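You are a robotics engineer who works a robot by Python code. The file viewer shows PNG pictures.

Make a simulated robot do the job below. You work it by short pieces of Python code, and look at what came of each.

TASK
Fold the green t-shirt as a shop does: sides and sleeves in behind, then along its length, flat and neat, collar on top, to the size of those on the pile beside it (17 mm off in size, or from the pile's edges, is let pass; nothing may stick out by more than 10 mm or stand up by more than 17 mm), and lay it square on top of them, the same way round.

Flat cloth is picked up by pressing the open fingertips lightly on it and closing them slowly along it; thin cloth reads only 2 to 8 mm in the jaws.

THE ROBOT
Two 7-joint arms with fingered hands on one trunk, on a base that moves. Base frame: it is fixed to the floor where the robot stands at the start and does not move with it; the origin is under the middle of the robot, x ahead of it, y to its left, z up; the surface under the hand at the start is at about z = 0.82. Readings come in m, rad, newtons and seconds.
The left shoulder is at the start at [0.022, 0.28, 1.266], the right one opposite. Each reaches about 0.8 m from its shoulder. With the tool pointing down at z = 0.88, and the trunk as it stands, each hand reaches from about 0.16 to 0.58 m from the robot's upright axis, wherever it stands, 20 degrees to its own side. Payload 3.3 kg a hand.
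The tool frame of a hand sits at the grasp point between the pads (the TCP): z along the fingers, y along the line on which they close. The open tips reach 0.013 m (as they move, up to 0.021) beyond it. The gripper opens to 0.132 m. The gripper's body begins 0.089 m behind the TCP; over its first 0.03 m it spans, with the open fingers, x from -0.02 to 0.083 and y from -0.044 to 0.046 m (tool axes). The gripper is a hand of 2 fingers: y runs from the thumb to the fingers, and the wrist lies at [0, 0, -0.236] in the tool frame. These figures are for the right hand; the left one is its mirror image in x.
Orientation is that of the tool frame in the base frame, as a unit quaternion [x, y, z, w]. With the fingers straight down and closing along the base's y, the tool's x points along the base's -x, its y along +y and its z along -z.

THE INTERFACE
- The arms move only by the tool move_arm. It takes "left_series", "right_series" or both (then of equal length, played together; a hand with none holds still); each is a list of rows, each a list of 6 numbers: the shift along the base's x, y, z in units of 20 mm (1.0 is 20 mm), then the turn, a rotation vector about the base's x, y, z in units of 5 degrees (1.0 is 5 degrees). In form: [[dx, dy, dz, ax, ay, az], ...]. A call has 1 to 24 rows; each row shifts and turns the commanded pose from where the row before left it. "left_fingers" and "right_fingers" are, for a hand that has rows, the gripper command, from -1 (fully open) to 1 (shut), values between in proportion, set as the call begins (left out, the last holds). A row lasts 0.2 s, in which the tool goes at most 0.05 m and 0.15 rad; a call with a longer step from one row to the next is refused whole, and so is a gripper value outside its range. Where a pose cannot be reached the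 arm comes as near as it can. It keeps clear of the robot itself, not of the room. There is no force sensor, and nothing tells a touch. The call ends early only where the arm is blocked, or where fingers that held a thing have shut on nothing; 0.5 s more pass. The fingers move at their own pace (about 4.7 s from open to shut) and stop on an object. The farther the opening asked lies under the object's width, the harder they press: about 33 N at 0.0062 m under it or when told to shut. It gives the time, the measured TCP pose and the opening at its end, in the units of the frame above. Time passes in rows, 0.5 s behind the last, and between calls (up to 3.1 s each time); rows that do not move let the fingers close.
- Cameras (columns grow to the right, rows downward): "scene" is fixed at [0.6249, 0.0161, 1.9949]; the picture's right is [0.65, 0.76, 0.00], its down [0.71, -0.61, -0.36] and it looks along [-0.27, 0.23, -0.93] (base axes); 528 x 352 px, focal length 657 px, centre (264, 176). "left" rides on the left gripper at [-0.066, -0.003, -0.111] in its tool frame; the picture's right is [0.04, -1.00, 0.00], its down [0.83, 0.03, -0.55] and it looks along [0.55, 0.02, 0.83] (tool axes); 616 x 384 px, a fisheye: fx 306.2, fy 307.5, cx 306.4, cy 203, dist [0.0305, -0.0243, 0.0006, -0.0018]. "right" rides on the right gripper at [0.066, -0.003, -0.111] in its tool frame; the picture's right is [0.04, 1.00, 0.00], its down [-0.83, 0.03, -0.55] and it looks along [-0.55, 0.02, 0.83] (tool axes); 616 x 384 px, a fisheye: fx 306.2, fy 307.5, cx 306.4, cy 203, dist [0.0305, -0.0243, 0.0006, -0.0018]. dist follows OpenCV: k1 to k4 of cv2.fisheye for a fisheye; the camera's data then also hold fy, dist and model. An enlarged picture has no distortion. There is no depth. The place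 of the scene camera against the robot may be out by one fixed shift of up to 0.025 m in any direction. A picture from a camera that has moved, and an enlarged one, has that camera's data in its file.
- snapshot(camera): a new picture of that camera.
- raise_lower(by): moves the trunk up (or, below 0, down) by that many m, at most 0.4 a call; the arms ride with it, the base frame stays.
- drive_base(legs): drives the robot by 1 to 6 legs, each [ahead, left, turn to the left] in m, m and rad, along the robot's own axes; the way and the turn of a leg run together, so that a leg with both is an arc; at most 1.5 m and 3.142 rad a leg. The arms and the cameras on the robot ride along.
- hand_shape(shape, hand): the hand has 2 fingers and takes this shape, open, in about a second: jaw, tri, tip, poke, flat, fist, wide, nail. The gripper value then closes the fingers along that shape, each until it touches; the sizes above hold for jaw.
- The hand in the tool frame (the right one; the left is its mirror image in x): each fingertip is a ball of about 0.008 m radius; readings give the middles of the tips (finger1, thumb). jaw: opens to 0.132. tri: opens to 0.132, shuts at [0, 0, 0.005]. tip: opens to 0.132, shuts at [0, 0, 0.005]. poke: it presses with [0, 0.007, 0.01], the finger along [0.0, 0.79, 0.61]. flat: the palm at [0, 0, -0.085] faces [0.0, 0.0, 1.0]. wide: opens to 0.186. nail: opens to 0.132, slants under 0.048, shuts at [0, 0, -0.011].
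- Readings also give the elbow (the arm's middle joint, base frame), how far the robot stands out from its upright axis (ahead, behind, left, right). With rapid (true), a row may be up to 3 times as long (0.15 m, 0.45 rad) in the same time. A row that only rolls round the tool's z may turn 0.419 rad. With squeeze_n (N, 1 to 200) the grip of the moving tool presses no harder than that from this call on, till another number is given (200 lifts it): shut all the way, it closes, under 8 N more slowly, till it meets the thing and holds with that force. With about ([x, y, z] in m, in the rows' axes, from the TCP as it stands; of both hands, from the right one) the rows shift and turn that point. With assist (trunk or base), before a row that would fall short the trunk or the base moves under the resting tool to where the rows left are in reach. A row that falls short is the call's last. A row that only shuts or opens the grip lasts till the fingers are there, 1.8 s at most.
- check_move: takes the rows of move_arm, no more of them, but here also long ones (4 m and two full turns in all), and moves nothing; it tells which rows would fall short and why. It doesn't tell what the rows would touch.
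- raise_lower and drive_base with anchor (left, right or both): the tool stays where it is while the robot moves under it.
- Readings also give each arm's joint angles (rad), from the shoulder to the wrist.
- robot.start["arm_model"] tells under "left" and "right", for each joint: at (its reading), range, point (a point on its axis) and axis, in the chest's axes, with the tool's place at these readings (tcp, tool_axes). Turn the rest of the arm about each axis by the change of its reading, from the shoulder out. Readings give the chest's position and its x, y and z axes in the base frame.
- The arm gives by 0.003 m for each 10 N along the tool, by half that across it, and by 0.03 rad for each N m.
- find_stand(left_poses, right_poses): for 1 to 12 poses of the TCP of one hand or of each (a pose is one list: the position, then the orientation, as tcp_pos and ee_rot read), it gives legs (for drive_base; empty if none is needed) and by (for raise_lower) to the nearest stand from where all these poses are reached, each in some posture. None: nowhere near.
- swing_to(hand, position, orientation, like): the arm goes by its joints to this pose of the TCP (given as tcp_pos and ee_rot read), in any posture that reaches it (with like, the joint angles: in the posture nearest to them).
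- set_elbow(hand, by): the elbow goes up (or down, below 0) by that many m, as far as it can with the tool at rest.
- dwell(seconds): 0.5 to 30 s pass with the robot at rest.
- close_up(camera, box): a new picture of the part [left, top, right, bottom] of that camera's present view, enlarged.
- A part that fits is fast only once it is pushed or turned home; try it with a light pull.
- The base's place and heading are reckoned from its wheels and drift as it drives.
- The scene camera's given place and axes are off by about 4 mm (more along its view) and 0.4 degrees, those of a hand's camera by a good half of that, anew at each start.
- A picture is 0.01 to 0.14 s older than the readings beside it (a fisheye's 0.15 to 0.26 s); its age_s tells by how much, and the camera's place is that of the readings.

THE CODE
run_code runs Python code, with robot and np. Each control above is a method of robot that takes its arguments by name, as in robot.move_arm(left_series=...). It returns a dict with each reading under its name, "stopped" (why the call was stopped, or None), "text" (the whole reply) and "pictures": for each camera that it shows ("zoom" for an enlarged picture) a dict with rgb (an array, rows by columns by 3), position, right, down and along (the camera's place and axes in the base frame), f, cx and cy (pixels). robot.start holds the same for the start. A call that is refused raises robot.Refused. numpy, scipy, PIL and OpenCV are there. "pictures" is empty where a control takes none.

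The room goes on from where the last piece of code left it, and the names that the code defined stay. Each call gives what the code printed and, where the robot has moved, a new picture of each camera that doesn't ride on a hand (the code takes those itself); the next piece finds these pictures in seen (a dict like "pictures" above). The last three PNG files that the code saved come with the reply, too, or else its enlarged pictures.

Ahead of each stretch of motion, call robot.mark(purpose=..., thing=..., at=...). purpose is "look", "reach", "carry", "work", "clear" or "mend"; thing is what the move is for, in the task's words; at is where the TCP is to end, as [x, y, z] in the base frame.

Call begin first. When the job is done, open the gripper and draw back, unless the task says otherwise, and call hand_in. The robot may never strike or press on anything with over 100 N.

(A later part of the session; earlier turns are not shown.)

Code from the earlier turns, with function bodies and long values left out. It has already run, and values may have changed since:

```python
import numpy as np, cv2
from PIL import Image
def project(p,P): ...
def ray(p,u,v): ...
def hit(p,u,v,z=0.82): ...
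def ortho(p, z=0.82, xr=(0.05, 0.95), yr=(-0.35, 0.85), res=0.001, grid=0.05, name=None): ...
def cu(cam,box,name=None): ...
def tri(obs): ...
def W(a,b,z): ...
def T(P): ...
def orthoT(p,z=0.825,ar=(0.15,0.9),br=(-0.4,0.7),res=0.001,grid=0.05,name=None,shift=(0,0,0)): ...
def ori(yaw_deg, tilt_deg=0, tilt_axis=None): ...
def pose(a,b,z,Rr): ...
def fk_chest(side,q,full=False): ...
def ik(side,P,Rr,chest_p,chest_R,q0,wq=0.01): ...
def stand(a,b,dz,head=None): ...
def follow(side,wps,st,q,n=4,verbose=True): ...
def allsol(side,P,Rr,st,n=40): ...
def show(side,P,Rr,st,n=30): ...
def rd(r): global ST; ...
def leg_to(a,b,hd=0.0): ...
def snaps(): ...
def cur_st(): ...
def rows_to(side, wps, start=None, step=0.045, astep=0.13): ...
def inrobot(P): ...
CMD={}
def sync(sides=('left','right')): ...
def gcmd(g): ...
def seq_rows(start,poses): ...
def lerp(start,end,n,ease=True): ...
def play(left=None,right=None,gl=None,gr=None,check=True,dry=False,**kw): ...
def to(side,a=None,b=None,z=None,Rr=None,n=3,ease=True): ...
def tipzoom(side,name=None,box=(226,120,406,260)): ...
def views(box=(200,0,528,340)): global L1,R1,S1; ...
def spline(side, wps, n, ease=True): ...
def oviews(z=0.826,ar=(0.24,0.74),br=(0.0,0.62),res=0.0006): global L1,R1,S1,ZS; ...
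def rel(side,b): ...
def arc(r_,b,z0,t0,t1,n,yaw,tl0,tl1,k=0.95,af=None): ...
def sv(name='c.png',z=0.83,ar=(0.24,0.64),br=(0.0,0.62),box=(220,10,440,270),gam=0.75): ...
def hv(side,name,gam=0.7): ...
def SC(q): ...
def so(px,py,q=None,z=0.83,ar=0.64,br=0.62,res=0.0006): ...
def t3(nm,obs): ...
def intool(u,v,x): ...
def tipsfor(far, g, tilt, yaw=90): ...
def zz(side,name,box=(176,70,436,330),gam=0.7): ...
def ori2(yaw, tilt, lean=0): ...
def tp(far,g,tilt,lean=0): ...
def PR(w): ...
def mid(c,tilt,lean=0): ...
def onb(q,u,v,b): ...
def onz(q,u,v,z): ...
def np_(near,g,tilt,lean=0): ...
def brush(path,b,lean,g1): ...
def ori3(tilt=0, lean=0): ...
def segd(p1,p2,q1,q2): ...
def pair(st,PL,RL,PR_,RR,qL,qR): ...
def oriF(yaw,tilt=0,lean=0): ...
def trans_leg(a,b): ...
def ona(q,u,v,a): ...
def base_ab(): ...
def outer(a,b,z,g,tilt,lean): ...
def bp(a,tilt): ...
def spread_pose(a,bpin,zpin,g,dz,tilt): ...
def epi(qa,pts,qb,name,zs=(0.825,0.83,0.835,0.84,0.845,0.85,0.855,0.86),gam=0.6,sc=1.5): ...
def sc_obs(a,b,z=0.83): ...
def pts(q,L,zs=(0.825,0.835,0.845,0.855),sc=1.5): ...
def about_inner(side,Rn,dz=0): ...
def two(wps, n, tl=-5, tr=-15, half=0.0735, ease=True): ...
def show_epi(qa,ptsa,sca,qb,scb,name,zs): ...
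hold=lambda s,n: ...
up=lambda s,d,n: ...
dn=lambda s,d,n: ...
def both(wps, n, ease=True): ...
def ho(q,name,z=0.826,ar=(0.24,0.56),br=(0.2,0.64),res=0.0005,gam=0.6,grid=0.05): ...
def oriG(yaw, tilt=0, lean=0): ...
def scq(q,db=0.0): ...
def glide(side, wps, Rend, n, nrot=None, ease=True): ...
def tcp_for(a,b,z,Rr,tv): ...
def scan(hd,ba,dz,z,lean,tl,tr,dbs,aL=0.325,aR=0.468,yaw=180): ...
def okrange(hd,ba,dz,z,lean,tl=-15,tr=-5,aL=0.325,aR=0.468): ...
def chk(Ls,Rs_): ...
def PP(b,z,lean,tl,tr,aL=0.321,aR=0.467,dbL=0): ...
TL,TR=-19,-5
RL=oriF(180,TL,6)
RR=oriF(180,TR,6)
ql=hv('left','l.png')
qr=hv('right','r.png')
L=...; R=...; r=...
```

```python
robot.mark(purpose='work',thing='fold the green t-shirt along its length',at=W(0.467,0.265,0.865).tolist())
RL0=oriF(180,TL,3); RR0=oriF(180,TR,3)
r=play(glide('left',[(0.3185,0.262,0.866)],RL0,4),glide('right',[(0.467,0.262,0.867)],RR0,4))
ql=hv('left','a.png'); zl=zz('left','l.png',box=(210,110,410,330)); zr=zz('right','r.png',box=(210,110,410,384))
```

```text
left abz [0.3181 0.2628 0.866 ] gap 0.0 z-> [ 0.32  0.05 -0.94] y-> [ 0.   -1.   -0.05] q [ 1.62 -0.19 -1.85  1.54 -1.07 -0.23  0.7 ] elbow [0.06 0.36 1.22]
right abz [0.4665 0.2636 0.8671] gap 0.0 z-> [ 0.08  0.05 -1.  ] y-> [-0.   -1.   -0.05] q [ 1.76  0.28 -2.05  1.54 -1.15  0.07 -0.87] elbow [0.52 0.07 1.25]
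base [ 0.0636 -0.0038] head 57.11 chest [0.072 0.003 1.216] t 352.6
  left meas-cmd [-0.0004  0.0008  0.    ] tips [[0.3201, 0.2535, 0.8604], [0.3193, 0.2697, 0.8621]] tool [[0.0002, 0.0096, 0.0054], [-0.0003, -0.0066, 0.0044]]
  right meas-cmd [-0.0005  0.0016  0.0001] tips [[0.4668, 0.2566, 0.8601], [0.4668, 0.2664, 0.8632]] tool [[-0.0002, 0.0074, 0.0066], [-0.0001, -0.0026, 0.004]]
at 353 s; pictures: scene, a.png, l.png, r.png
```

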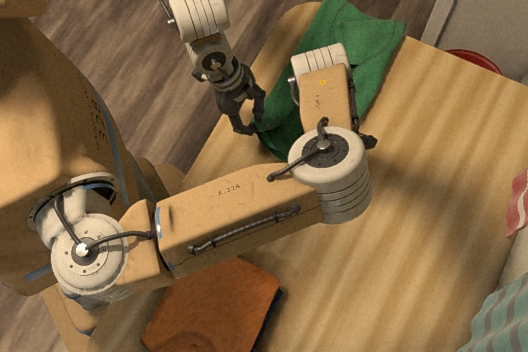

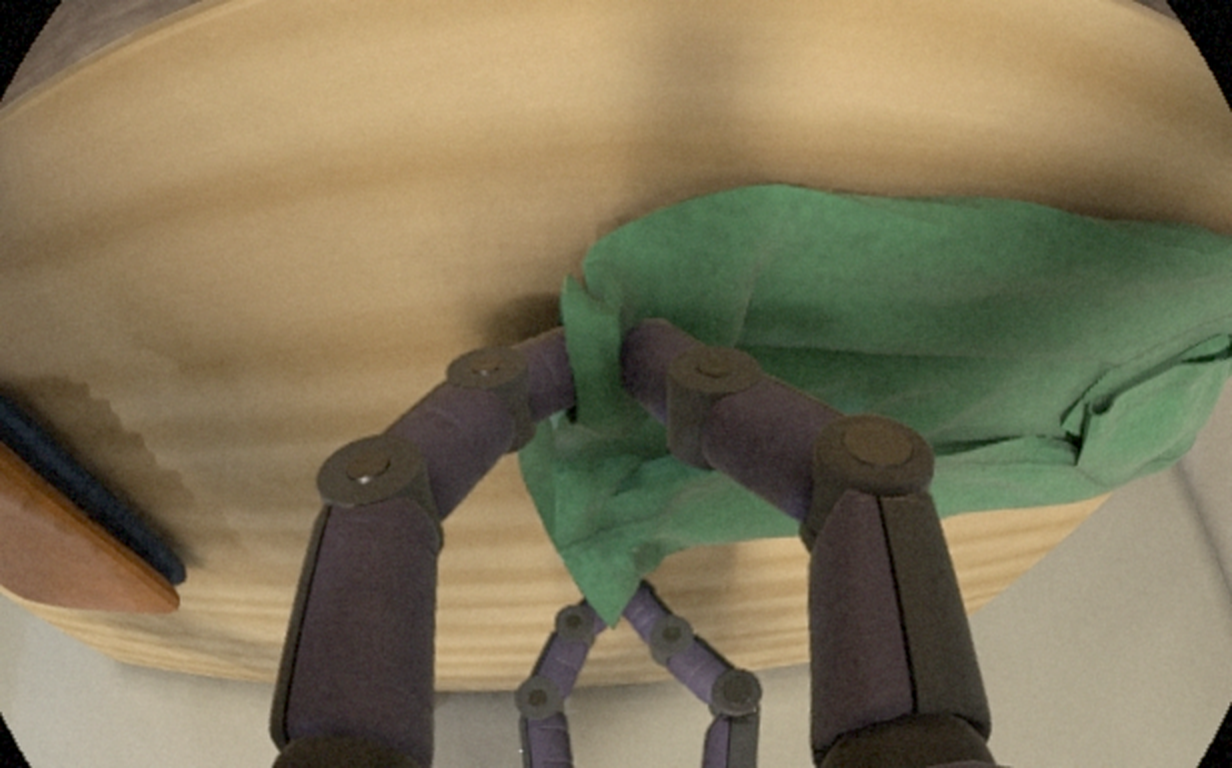

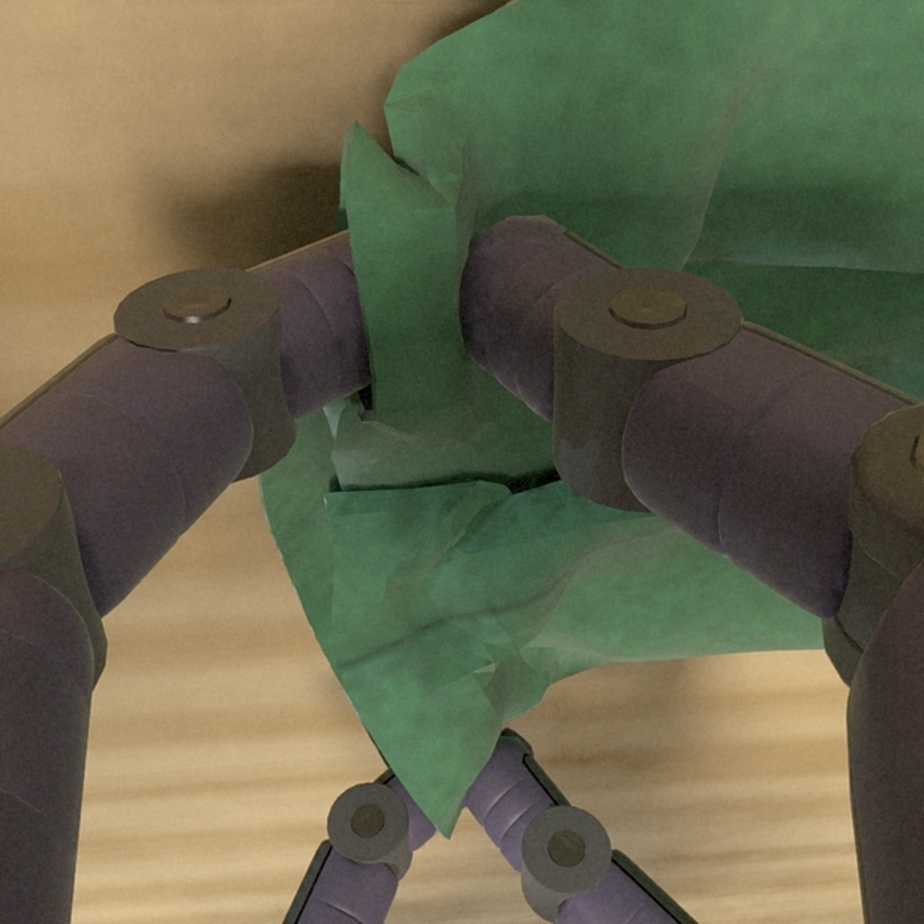

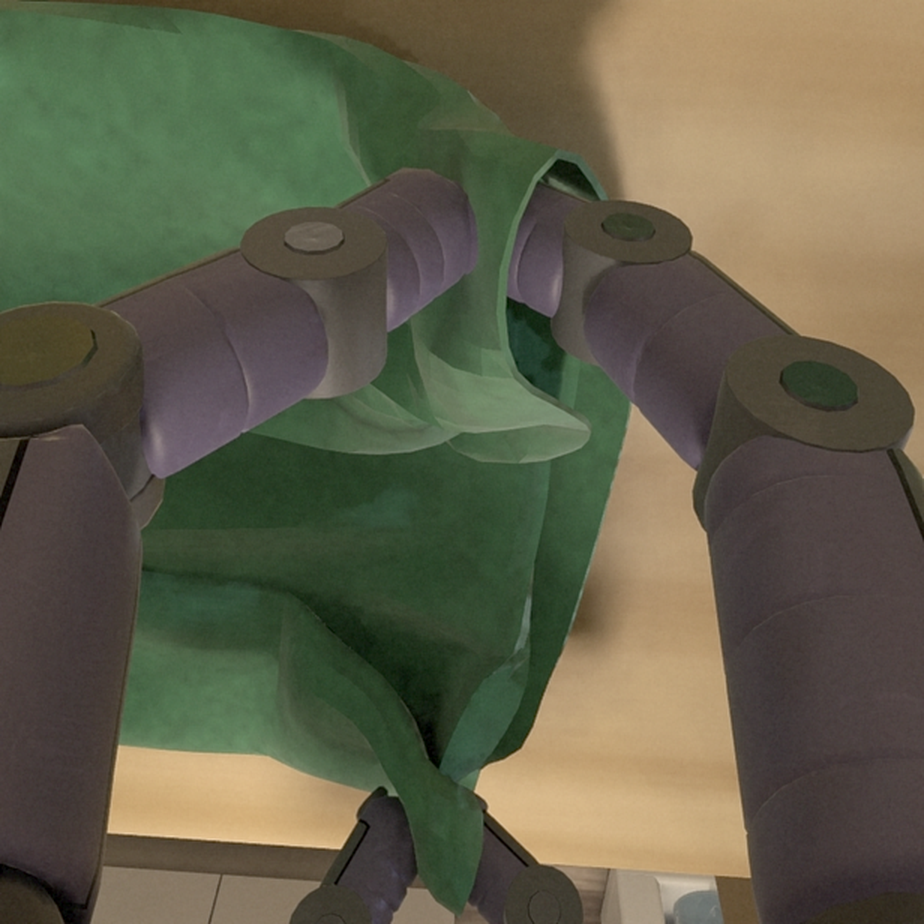

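```python
robot.mark(purpose='mend',thing='hem corners of the green t-shirt, lowest layer missed',at=W(0.465,0.238,0.85).tolist())
r=play(glide('left',[(0.3185,0.246,0.8405)],RL0,4),glide('right',[(0.467,0.246,0.8415)],RR0,4))
RL=oriF(180,TL,13); RR=oriF(180,TR,13)
if r:
    r=play(glide('left',[(0.3185,0.240,0.8415),(0.3185,0.238,0.843)],RL0,5),glide('right',[(0.467,0.240,0.8425),(0.467,0.238,0.844)],RR0,5),gl=0.033,gr=0.033)
    r=play(glide('left',[(0.3185,0.238,0.853)],oriF(180,-21,10),3),glide('right',[(0.464,0.238,0.853)],oriF(180,TR,10),3))
ql=hv('left','a.png'); zl=zz('left','l.png',box=(210,90,410,310)); zr=zz('right','r.png',box=(210,90,410,310))
```

```text
left abz [0.3183 0.2468 0.8407] gap 0.0 z-> [ 0.32  0.05 -0.94] y-> [-0.   -1.   -0.06] q [ 1.56 -0.23 -1.89  1.52 -1.04 -0.29  0.71] elbow [0.07 0.35 1.2 ]
right abz [0.4667 0.2473 0.8412] gap 0.0 z-> [ 0.08  0.05 -0.99] y-> [-0.   -1.   -0.05] q [ 1.7   0.31 -2.07  1.59 -1.12 -0.   -0.86] elbow [0.52 0.07 1.24]
base [ 0.0636 -0.0038] head 57.11 chest [0.073 0.003 1.216] t 354.2
  left meas-cmd [-0.0002  0.0008  0.0002] tips [[0.3202, 0.2375, 0.8351], [0.3194, 0.2536, 0.8368]] tool [[0.0002, 0.0096, 0.0054], [-0.0003, -0.0066, 0.0044]]
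  right meas-cmd [-0.0003  0.0013 -0.0003] tips [[0.4671, 0.2403, 0.8342], [0.4669, 0.2491, 0.8383]] tool [[-0.0002, 0.0074, 0.0066], [-0.0001, -0.0017, 0.003]]
left abz [0.3182 0.2388 0.8429] gap 0.0338 z-> [ 0.32  0.05 -0.94] y-> [-0.   -1.   -0.06] q [ 1.56 -0.25 -1.88  1.52 -1.06 -0.29  0.73] elbow [0.08 0.35 1.2 ]
right abz [0.4668 0.2397 0.8436] gap 0.0343 z-> [ 0.08  0.05 -1.  ] y-> [-0.   -1.   -0.05] q [ 1.71  0.33 -2.06  1.64 -1.13 -0.02 -0.84] elbow [0.53 0.06 1.24]
base [ 0.0636 -0.0038] head 57.11 chest [0.073 0.003 1.216] t 355.6
  left meas-cmd [-0.0003  0.0008 -0.0001] tips [[0.32, 0.214, 0.8365], [0.3204, 0.2645, 0.8396]] tool [[0.0001, 0.0251, 0.0053], [0.0005, -0.0255, 0.0052]]
  right meas-cmd [-0.0002  0.0017 -0.0004] tips [[0.4671, 0.2146, 0.8375], [0.4677, 0.2648, 0.8416]] tool [[0.0, 0.0254, 0.0048], [0.0005, -0.025, 0.0034]]
left abz [0.3182 0.2388 0.8531] gap 0.0338 z-> [ 0.36  0.16 -0.92] y-> [ 0.   -0.98 -0.17] q [ 1.53 -0.29 -1.82  1.57 -1.22 -0.45  0.8 ] elbow [0.08 0.34 1.19]
right abz [0.4633 0.2395 0.8531] gap 0.0343 z-> [ 0.09  0.17 -0.98] y-> [-0.   -0.99 -0.17] q [ 1.76  0.42 -2.07  1.82 -1.06 -0.14 -0.77] elbow [0.55 0.04 1.24]
base [ 0.0636 -0.0037] head 57.11 chest [0.073 0.003 1.212] t 356.9
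  left meas-cmd [-0.0003  0.0008  0.0001] tips [[0.3203, 0.2149, 0.8439], [0.3205, 0.2647, 0.8529]] tool [[0.0001, 0.0251, 0.0053], [0.0005, -0.0255, 0.0052]]
  right meas-cmd [-0.0007  0.0015  0.0001] tips [[0.4636, 0.2153, 0.844], [0.4642, 0.2647, 0.8541]] tool [[0.0, 0.0254, 0.0048], [0.0005, -0.025, 0.0034]]
at 357 s; pictures: scene, a.png, l.png, r.png
```

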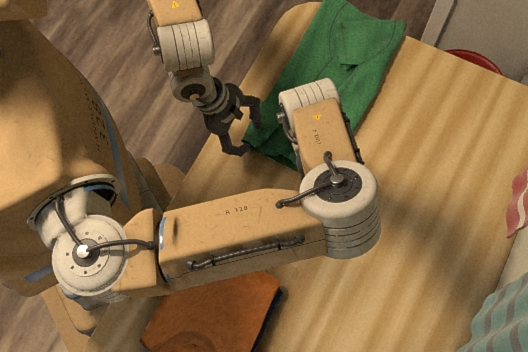

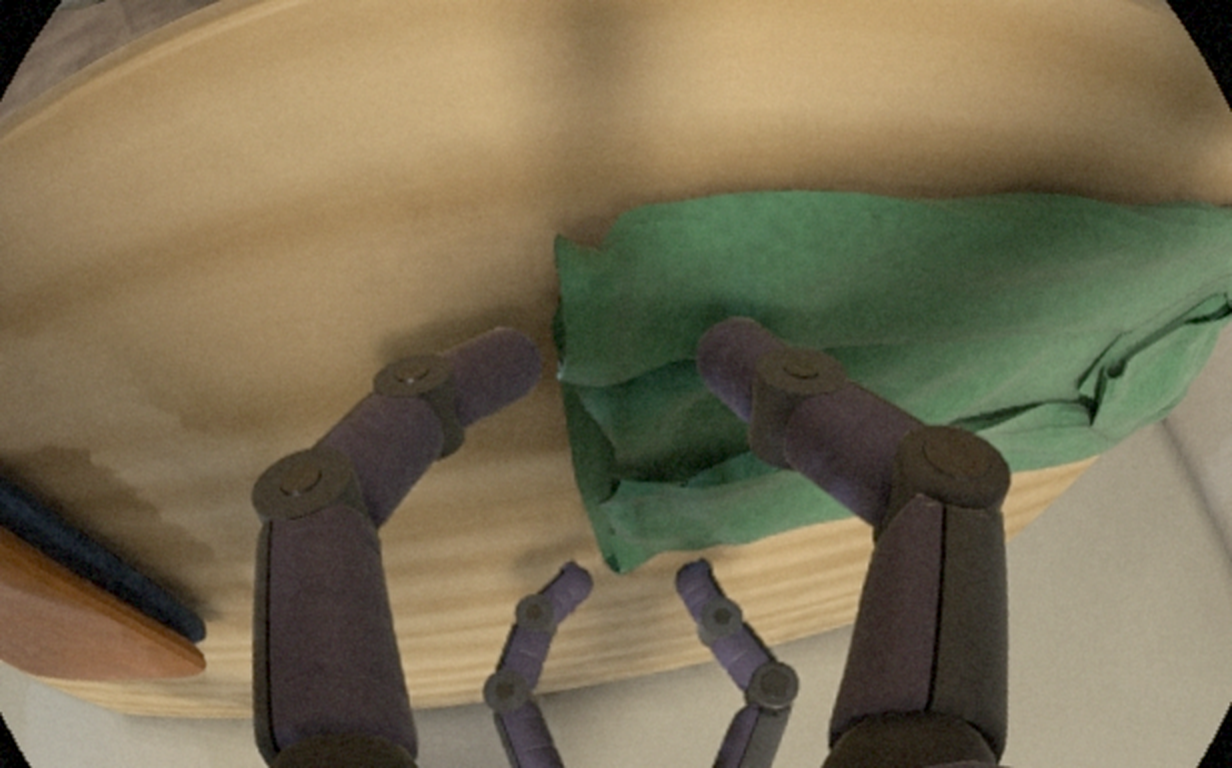

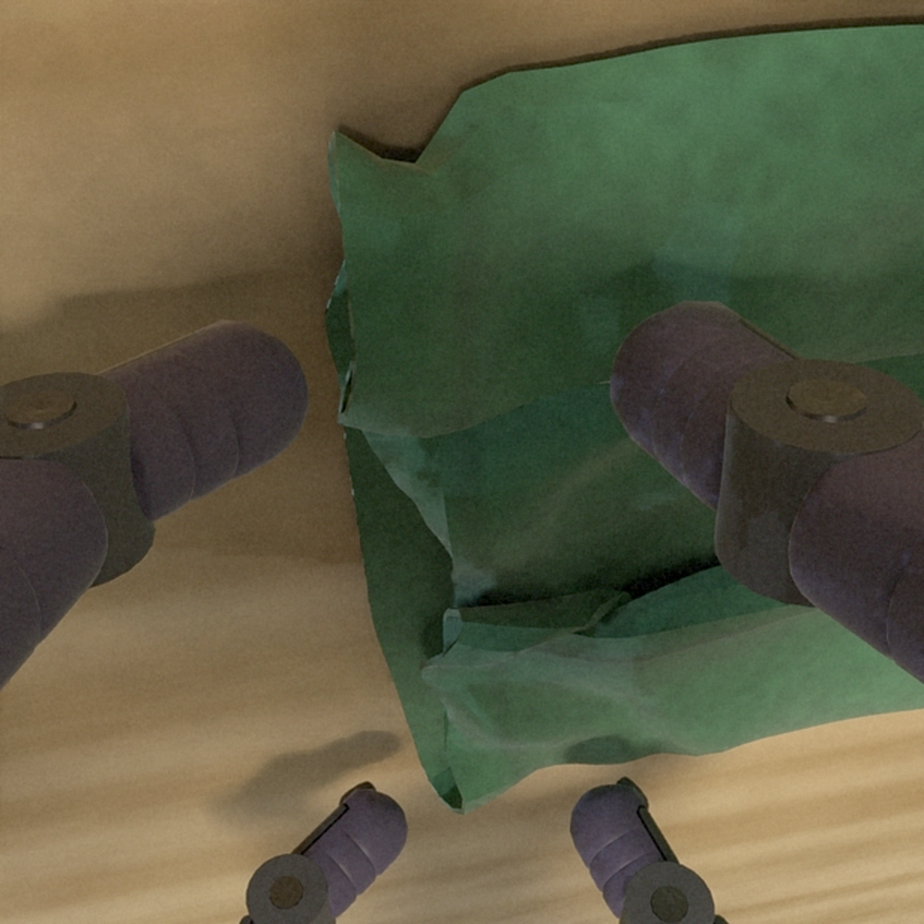

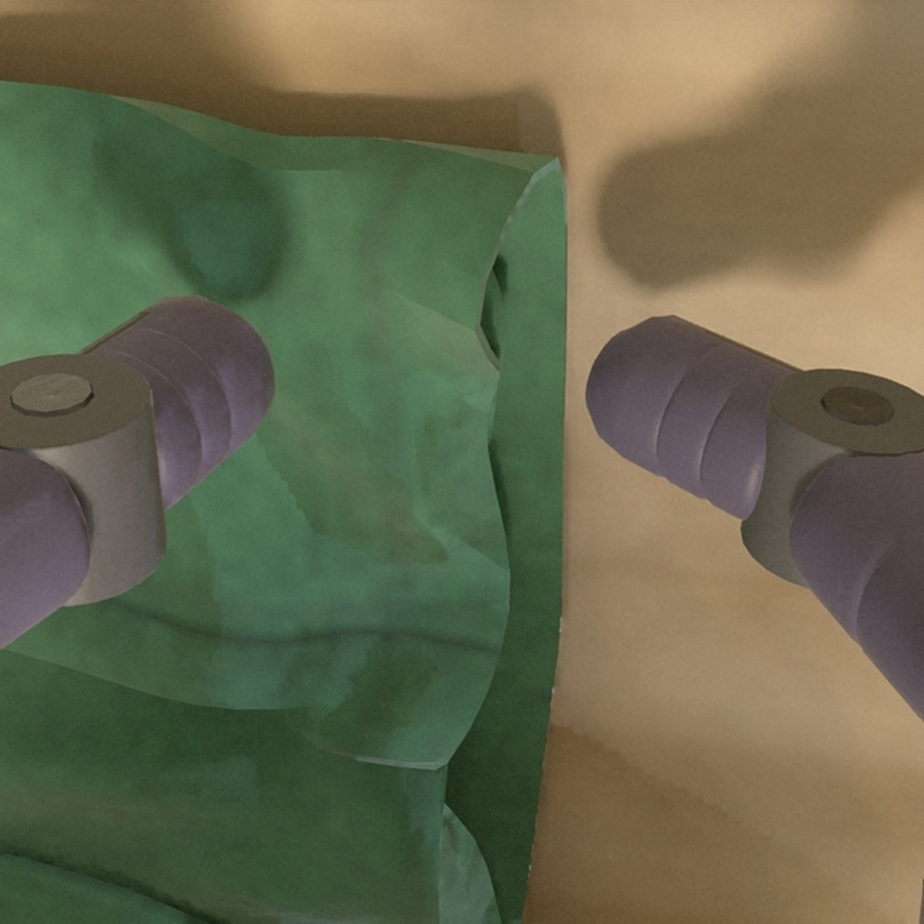

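```python
pts(zl,[('near corner',335,130),('notch',415,162),('near edge',510,72),('near edge2',700,42),('front hem',328,315),('front hem2',352,490),('flap corner',345,420)],zs=(0.822,0.826,0.83,0.835))
pts(zr,[('far corner',557,158),('far edge',280,135),('far edge 2',50,85),('front hem',566,300),('flap hem',480,320),('front hem2',560,630),('seam',503,648)],zs=(0.822,0.826,0.83,0.835))
ho(zl,'a.png',z=0.826,ar=(0.27,0.42),br=(0.19,0.33),res=0.0002,grid=0.02); ho(zr,'b.png',z=0.826,ar=(0.38,0.52),br=(0.19,0.33),res=0.0002,grid=0.02)
```

```text
near corner [[0.303, 0.233], [0.3, 0.233], [0.296, 0.233], [0.292, 0.232]]
notch [[0.309, 0.242], [0.306, 0.241], [0.302, 0.241], [0.298, 0.24]]
near edge [[0.298, 0.253], [0.296, 0.252], [0.292, 0.251], [0.289, 0.25]]
near edge2 [[0.298, 0.275], [0.295, 0.273], [0.292, 0.272], [0.289, 0.27]]
front hem [[0.332, 0.229], [0.328, 0.229], [0.324, 0.229], [0.318, 0.229]]
front hem2 [[0.372, 0.228], [0.367, 0.228], [0.361, 0.228], [0.354, 0.228]]
flap corner [[0.354, 0.228], [0.35, 0.228], [0.344, 0.228], [0.338, 0.228]]
far corner [[0.484, 0.232], [0.485, 0.232], [0.486, 0.232], [0.487, 0.231]]
far edge [[0.484, 0.267], [0.485, 0.266], [0.486, 0.264], [0.487, 0.263]]
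far edge 2 [[0.488, 0.297], [0.489, 0.295], [0.49, 0.293], [0.491, 0.29]]
front hem [[0.466, 0.23], [0.468, 0.229], [0.469, 0.229], [0.471, 0.229]]
flap hem [[0.462, 0.24], [0.464, 0.24], [0.466, 0.24], [0.468, 0.239]]
front hem2 [[0.415, 0.226], [0.418, 0.226], [0.421, 0.226], [0.424, 0.226]]
seam [[0.41, 0.234], [0.414, 0.234], [0.416, 0.234], [0.42, 0.233]]
at 357 s; pictures: a.png, b.png
```

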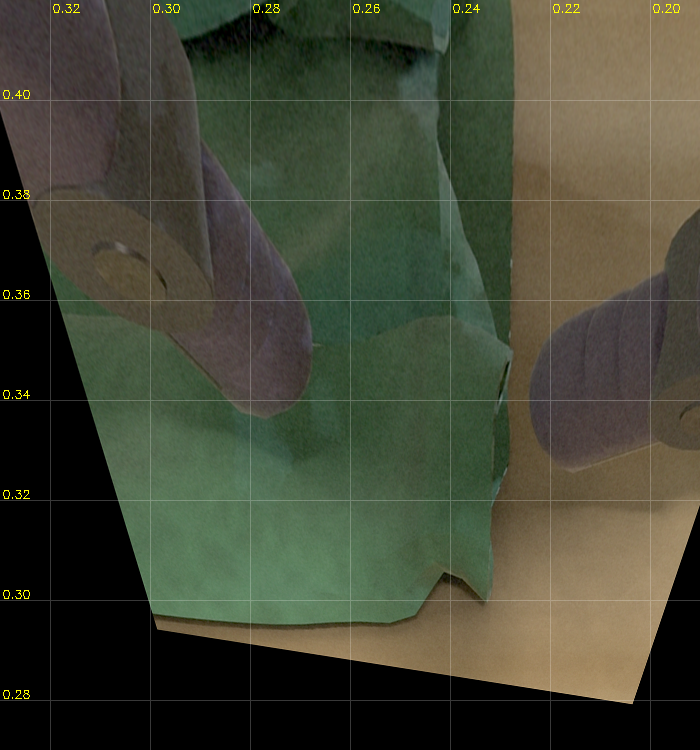

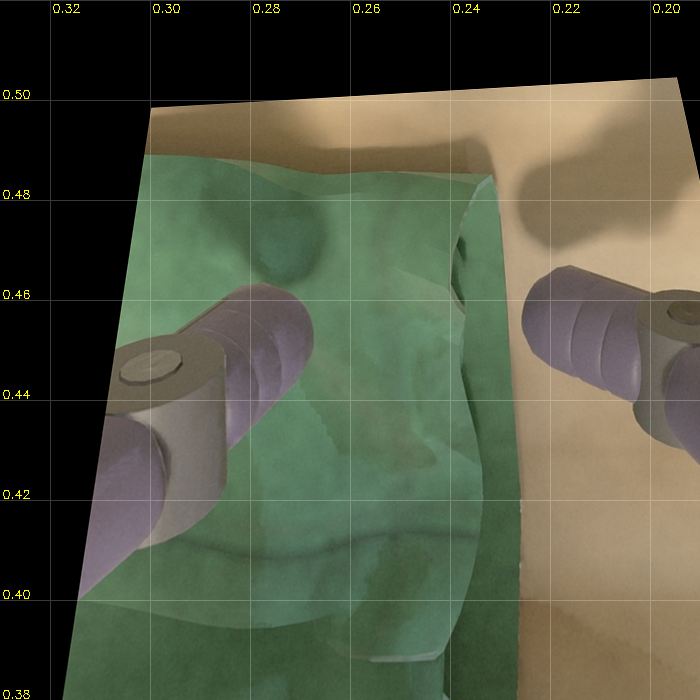

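```python
def pin_pose(a,bi,zi,d,lean,tilt):
    Rr=oriF(180,tilt,lean); return (W(a,bi,zi)-Rr.apply([0,-d/2,0.0048]),Rr)   # inner (thumb) tip at (a,bi,zi)
TL=-22
def pinch_rows(a,bi,tilt,zi=0.8326,zo=0.8274):
    out=[]
    for d in (0.045,0.0395,0.034,0.0285,0.023,0.019,0.019,0.019):
        out.append(pin_pose(a,bi,zi,d,min(14.5,np.degrees(np.arcsin((zi-zo)/d))),tilt))
    return out
aL,aR=0.322,0.463
L0=pin_pose(aL,0.2665,0.8326,0.05,6,TL); R0p=pin_pose(aR,0.2655,0.8326,0.05,6,TR)
Lp=pinch_rows(aL,0.2665,TL); Rp=pinch_rows(aR,0.2655,TR)
c=chk([L0]+Lp,[R0p]+Rp); print(c)
if c=='OK':
    robot.mark(purpose='reach',thing='hem corners of the green t-shirt',at=Rp[-1][0].tolist())
    r=play(lerp(CMD['left'],L0,4),lerp(CMD['right'],R0p,4))
    r=play(Lp,Rp,gl=0,gr=0)
    zl=zz('left','l.png',box=(230,100,390,260)); zr=zz('right','r.png',box=(230,100,390,260))
```

```text
OK
left abz [0.3204 0.2409 0.8363] gap 0.0343 z-> [ 0.38  0.09 -0.92] y-> [-0.01 -0.99 -0.1 ] q [ 1.48 -0.22 -1.84  1.56 -1.1  -0.44  0.69] elbow [0.07 0.35 1.18]
right abz [0.463  0.2401 0.8366] gap 0.0348 z-> [ 0.09  0.1  -0.99] y-> [-0.   -0.99 -0.1 ] q [ 1.72  0.35 -2.09  1.7  -1.08 -0.08 -0.8 ] elbow [0.53 0.06 1.23]
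base [ 0.0636 -0.0038] head 57.11 chest [0.072 0.002 1.212] t 358.2
  left meas-cmd [ 0.0002 -0.0002  0.0019] tips [[0.3212, 0.2172, 0.8298], [0.323, 0.2668, 0.8344]] tool [[-0.0006, 0.0243, 0.0041], [0.0005, -0.0255, 0.0052]]
  right meas-cmd [ 0.0004 -0.0001  0.0019] tips [[0.464, 0.2169, 0.8309], [0.4639, 0.2653, 0.8359]] tool [[0.0008, 0.0236, 0.0033], [0.0005, -0.025, 0.0034]]
left abz [0.3206 0.2567 0.8366] gap 0.0 z-> [ 0.38  0.23 -0.9 ] y-> [-0.   -0.97 -0.25] q [ 1.48 -0.29 -1.86  1.53 -1.2  -0.55  0.74] elbow [0.08 0.34 1.17]
right abz [0.4627 0.2557 0.8366] gap 0.0 z-> [ 0.08  0.25 -0.97] y-> [-0.   -0.97 -0.25] q [ 1.7   0.43 -2.08  1.79 -0.97 -0.24 -0.81] elbow [0.55 0.04 1.23]
base [ 0.0636 -0.0037] head 57.11 chest [0.072 0.002 1.212] t 360.3
  left meas-cmd [0.0004 0.0006 0.0021] tips [[0.3226, 0.2462, 0.8292], [0.3223, 0.2612, 0.8329]] tool [[0.0001, 0.012, 0.005], [-0.0002, -0.0034, 0.005]]
  right meas-cmd [0.0002 0.0006 0.0017] tips [[0.4628, 0.2473, 0.8294], [0.463, 0.2631, 0.8337]] tool [[-0.0003, 0.01, 0.0049], [-0.0002, -0.0064, 0.0046]]
at 360 s; pictures: scene, l.png, r.png
```

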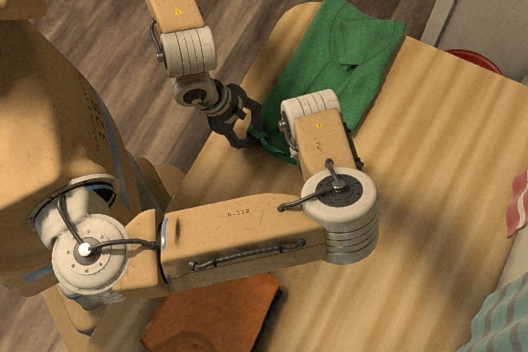

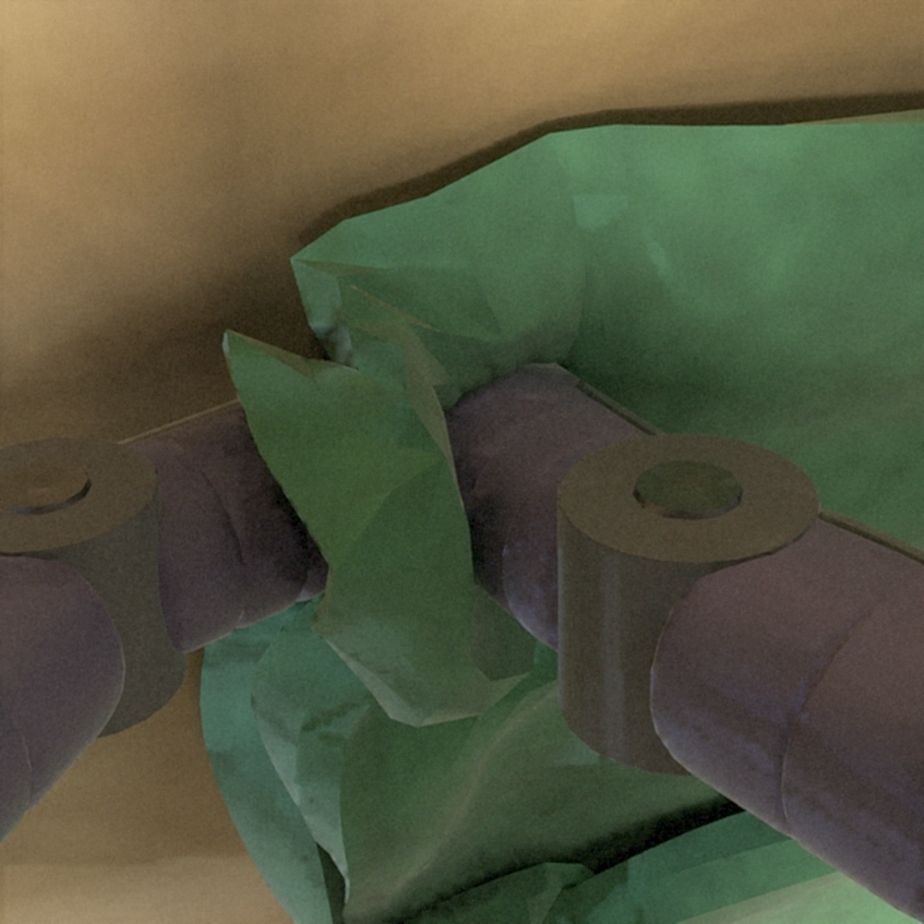

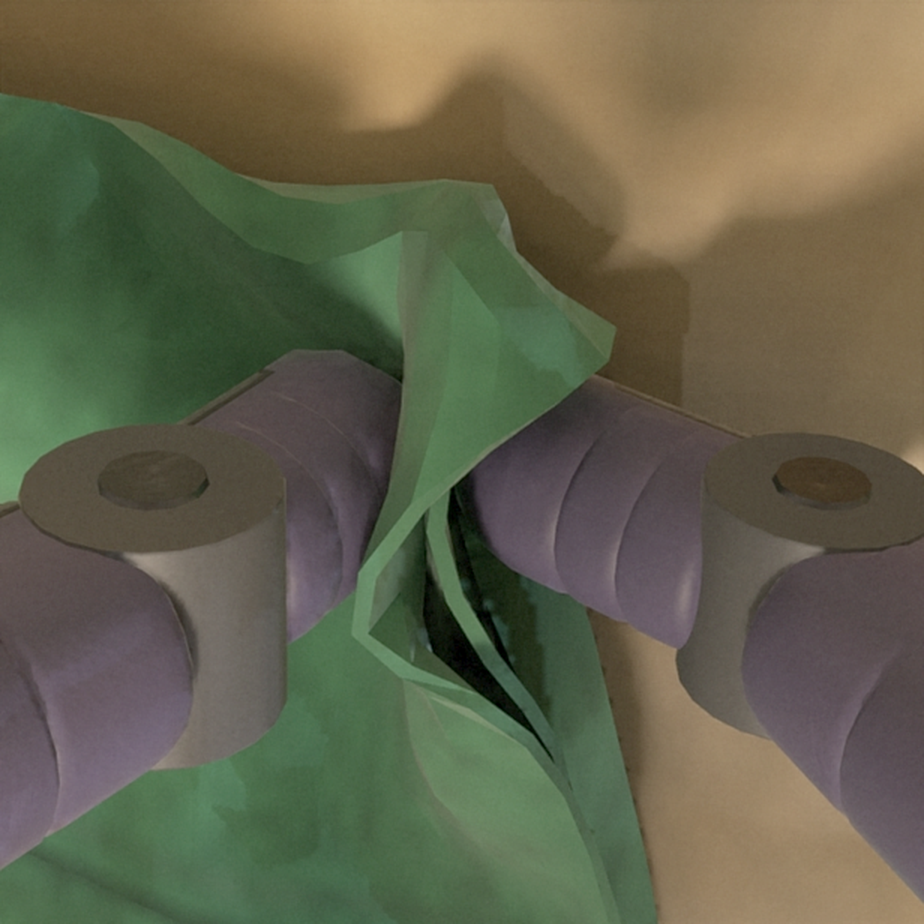

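```python
robot.mark(purpose='work',thing='fold the green t-shirt along its length',at=W(0.463,0.275,0.867).tolist())
RL0=oriF(180,TL,7); RR0=oriF(180,TR,7)
r=play(glide('left',[(0.3205,0.273,0.868)],RL0,4),glide('right',[(0.463,0.273,0.868)],RR0,4))
ql=hv('left','a.png'); zl=zz('left','l.png',box=(210,110,410,330)); zr=zz('right','r.png',box=(210,110,410,384))
```

```text
left abz [0.3203 0.2739 0.8689] gap 0.0 z-> [ 0.38  0.11 -0.92] y-> [-0.   -0.99 -0.12] q [ 1.54 -0.15 -1.75  1.58 -1.18 -0.4   0.66] elbow [0.06 0.37 1.19]
right abz [0.463  0.2743 0.868 ] gap 0.0 z-> [ 0.09  0.12 -0.99] y-> [-0.   -0.99 -0.12] q [ 1.77  0.3  -2.05  1.6  -1.11  0.01 -0.84] elbow [0.52 0.07 1.25]
base [ 0.0636 -0.0038] head 57.11 chest [0.073 0.004 1.212] t 361.7
  left meas-cmd [-0.0002  0.0009  0.0009] tips [[0.3223, 0.2626, 0.8628], [0.3215, 0.2799, 0.8648]] tool [[0.0001, 0.012, 0.005], [-0.0007, -0.0054, 0.0049]]
  right meas-cmd [0.     0.0013 0.    ] tips [[0.4631, 0.265, 0.8619], [0.4632, 0.2812, 0.8642]] tool [[-0.0003, 0.01, 0.0049], [-0.0002, -0.0064, 0.0046]]
at 362 s; pictures: scene, a.png, l.png, r.png
```

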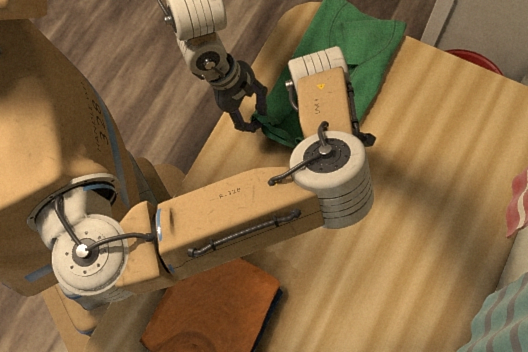

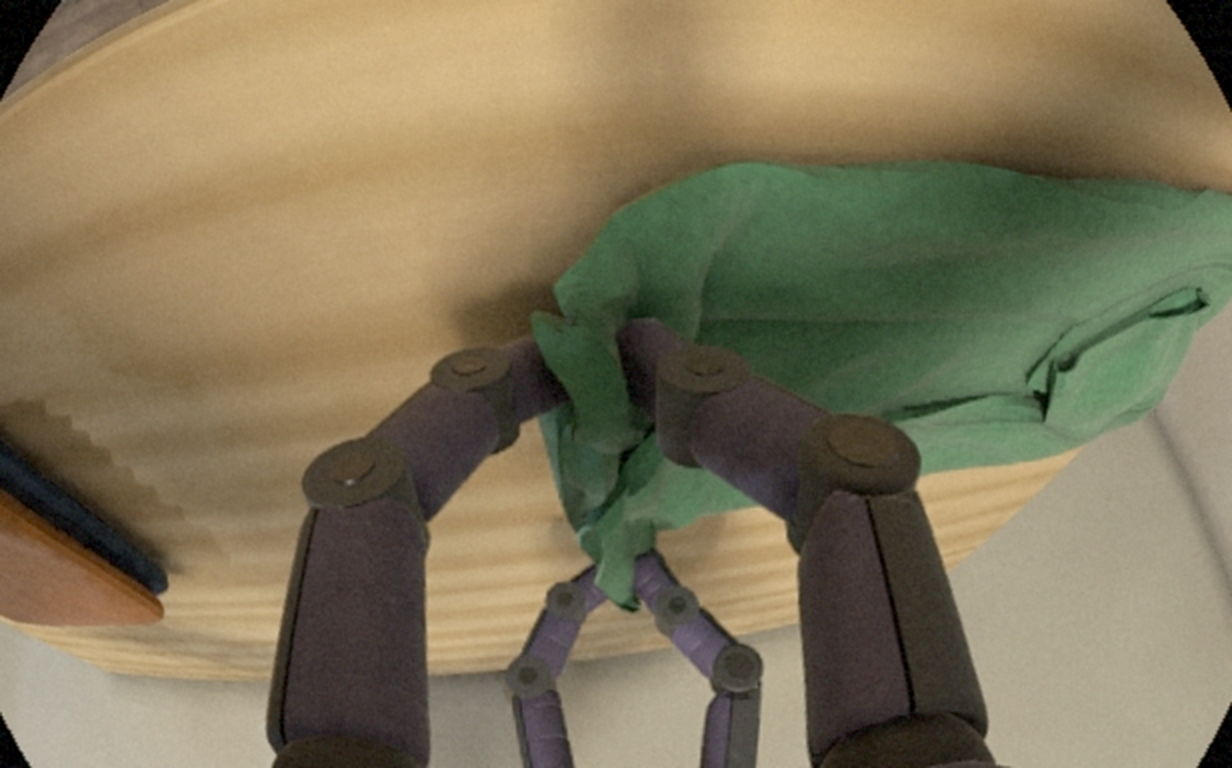

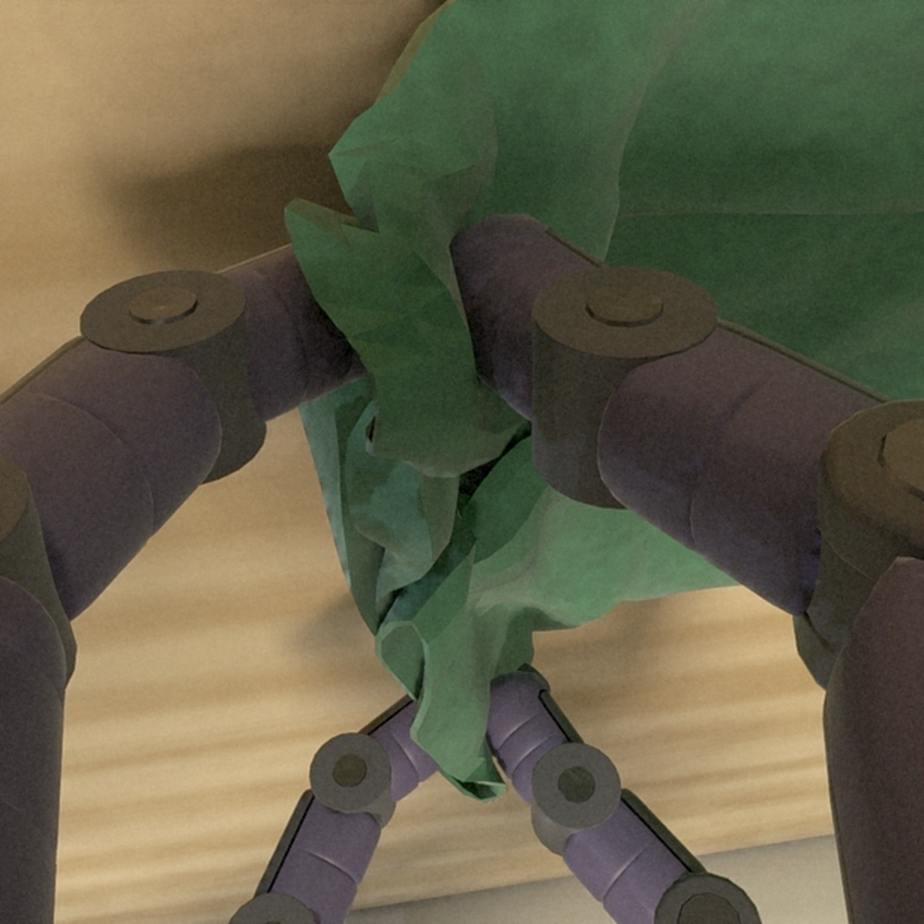

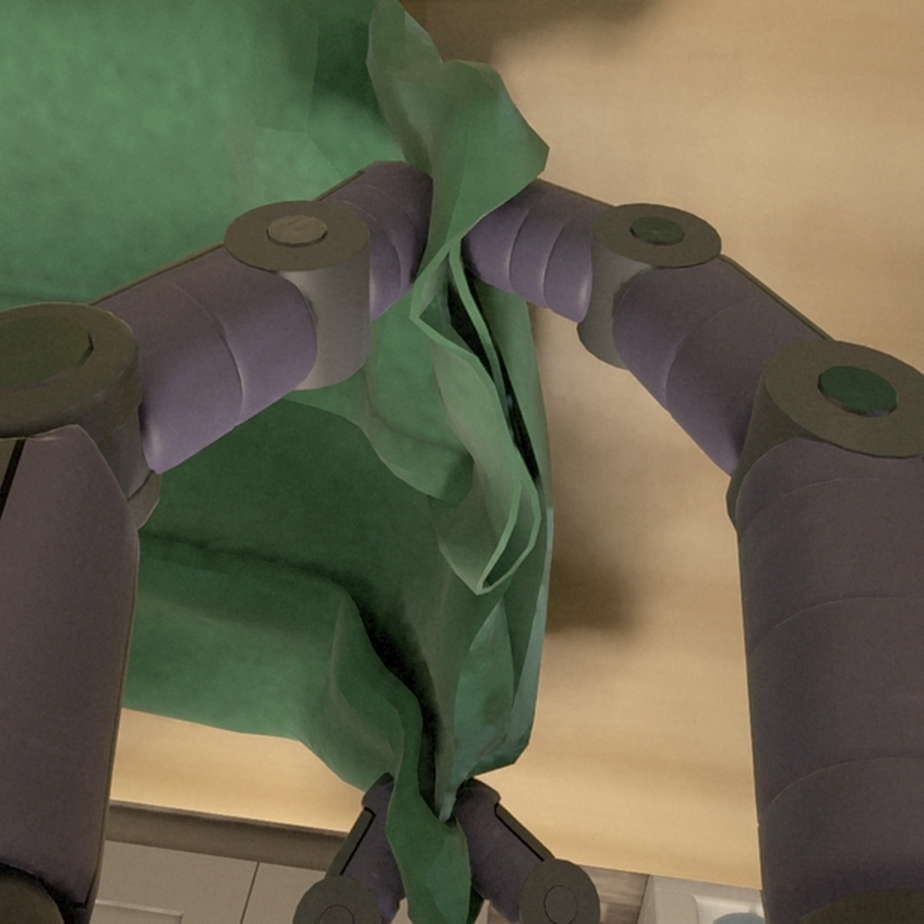

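```python
q=cu('scene',[230,90,320,180]); Image.fromarray((255*(q['rgb']/255.)**0.6).astype(np.uint8)).resize((880,880),Image.LANCZOS).save('c.png'); print(q['rgb'].shape)
z5=zz('right','r.png',box=(270,300,370,384),gam=0.55); z6=zz('left','l.png',box=(260,190,360,310),gam=0.55)
```

```text
(352, 528, 3)
at 362 s; pictures: c.png, r.png, l.png
```

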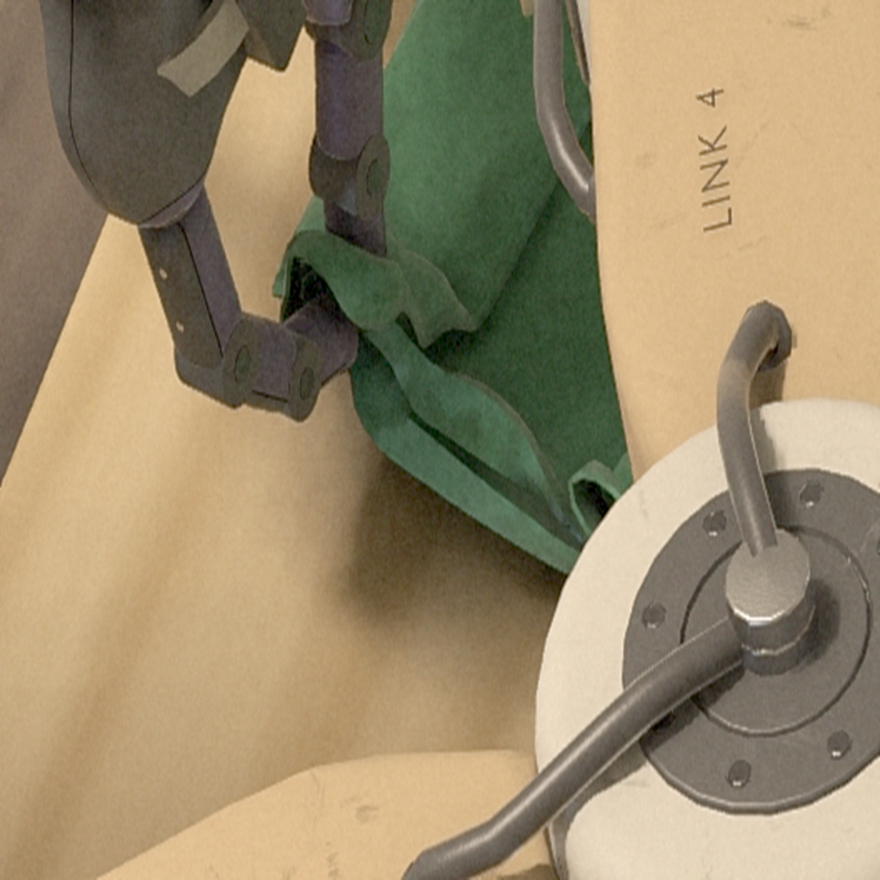

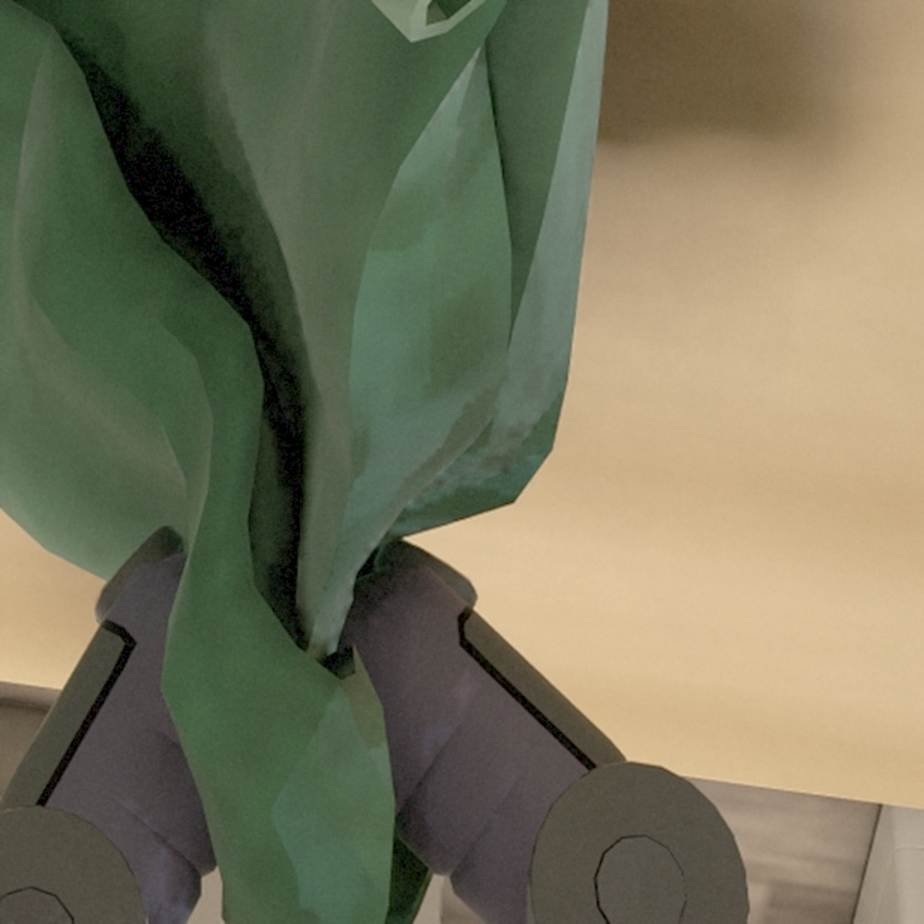

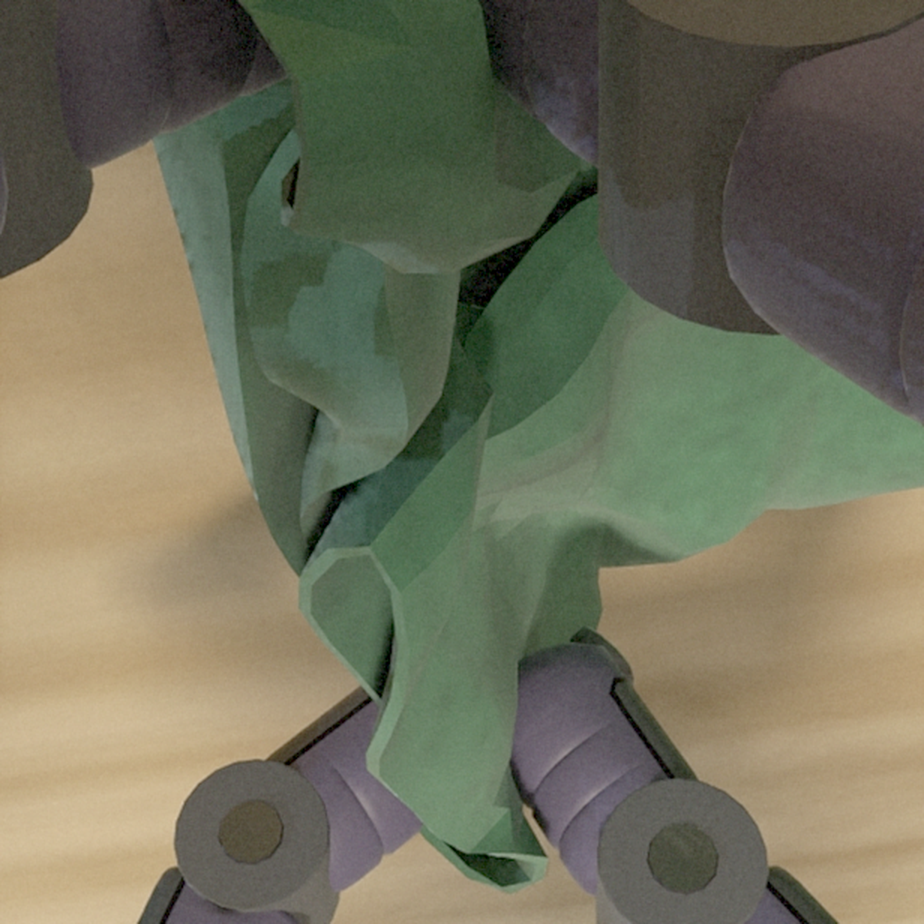

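```python
robot.mark(purpose='work',thing='fold the green t-shirt along its length',at=W(0.465,0.335,0.95).tolist())
TL=-19
RL0=oriF(180,TL,0); RR0=oriF(180,TR,0)
r=play(glide('left',[(0.320,0.305,0.912),(0.320,0.335,0.950)],RL0,7),glide('right',[(0.464,0.305,0.912),(0.465,0.335,0.950)],RR0,7))
ql=hv('left','l.png'); qr=hv('right','r.png')
q=cu('scene',[230,20,400,190]); Image.fromarray((255*(q['rgb']/255.)**0.6).astype(np.uint8)).resize((880,880),Image.LANCZOS).save('c.png')
```

```text
left abz [0.3202 0.3359 0.95  ] gap 0.0 z-> [ 0.33 -0.   -0.94] y-> [-0. -1. -0.] q [ 1.7  -0.01 -1.59  1.44 -1.26 -0.04  0.46] elbow [0.03 0.4  1.24]
right abz [0.4642 0.3359 0.9497] gap 0.0 z-> [ 0.09 -0.   -1.  ] y-> [-0. -1.  0.] q [ 1.89 -0.06 -2.14  0.95 -1.3   0.49 -1.15] elbow [0.43 0.12 1.28]
base [ 0.0636 -0.0038] head 57.11 chest [0.072 0.004 1.212] t 364.4
  left meas-cmd [0.0002 0.0009 0.    ] tips [[0.3219, 0.3239, 0.9453], [0.3212, 0.3413, 0.9451]] tool [[0.0001, 0.012, 0.005], [-0.0007, -0.0054, 0.0049]]
  right meas-cmd [-0.0008  0.0009 -0.0003] tips [[0.4643, 0.3259, 0.9448], [0.4644, 0.3423, 0.9451]] tool [[-0.0003, 0.01, 0.0049], [-0.0002, -0.0064, 0.0046]]
at 367 s; pictures: scene, l.png, r.png, c.png
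```

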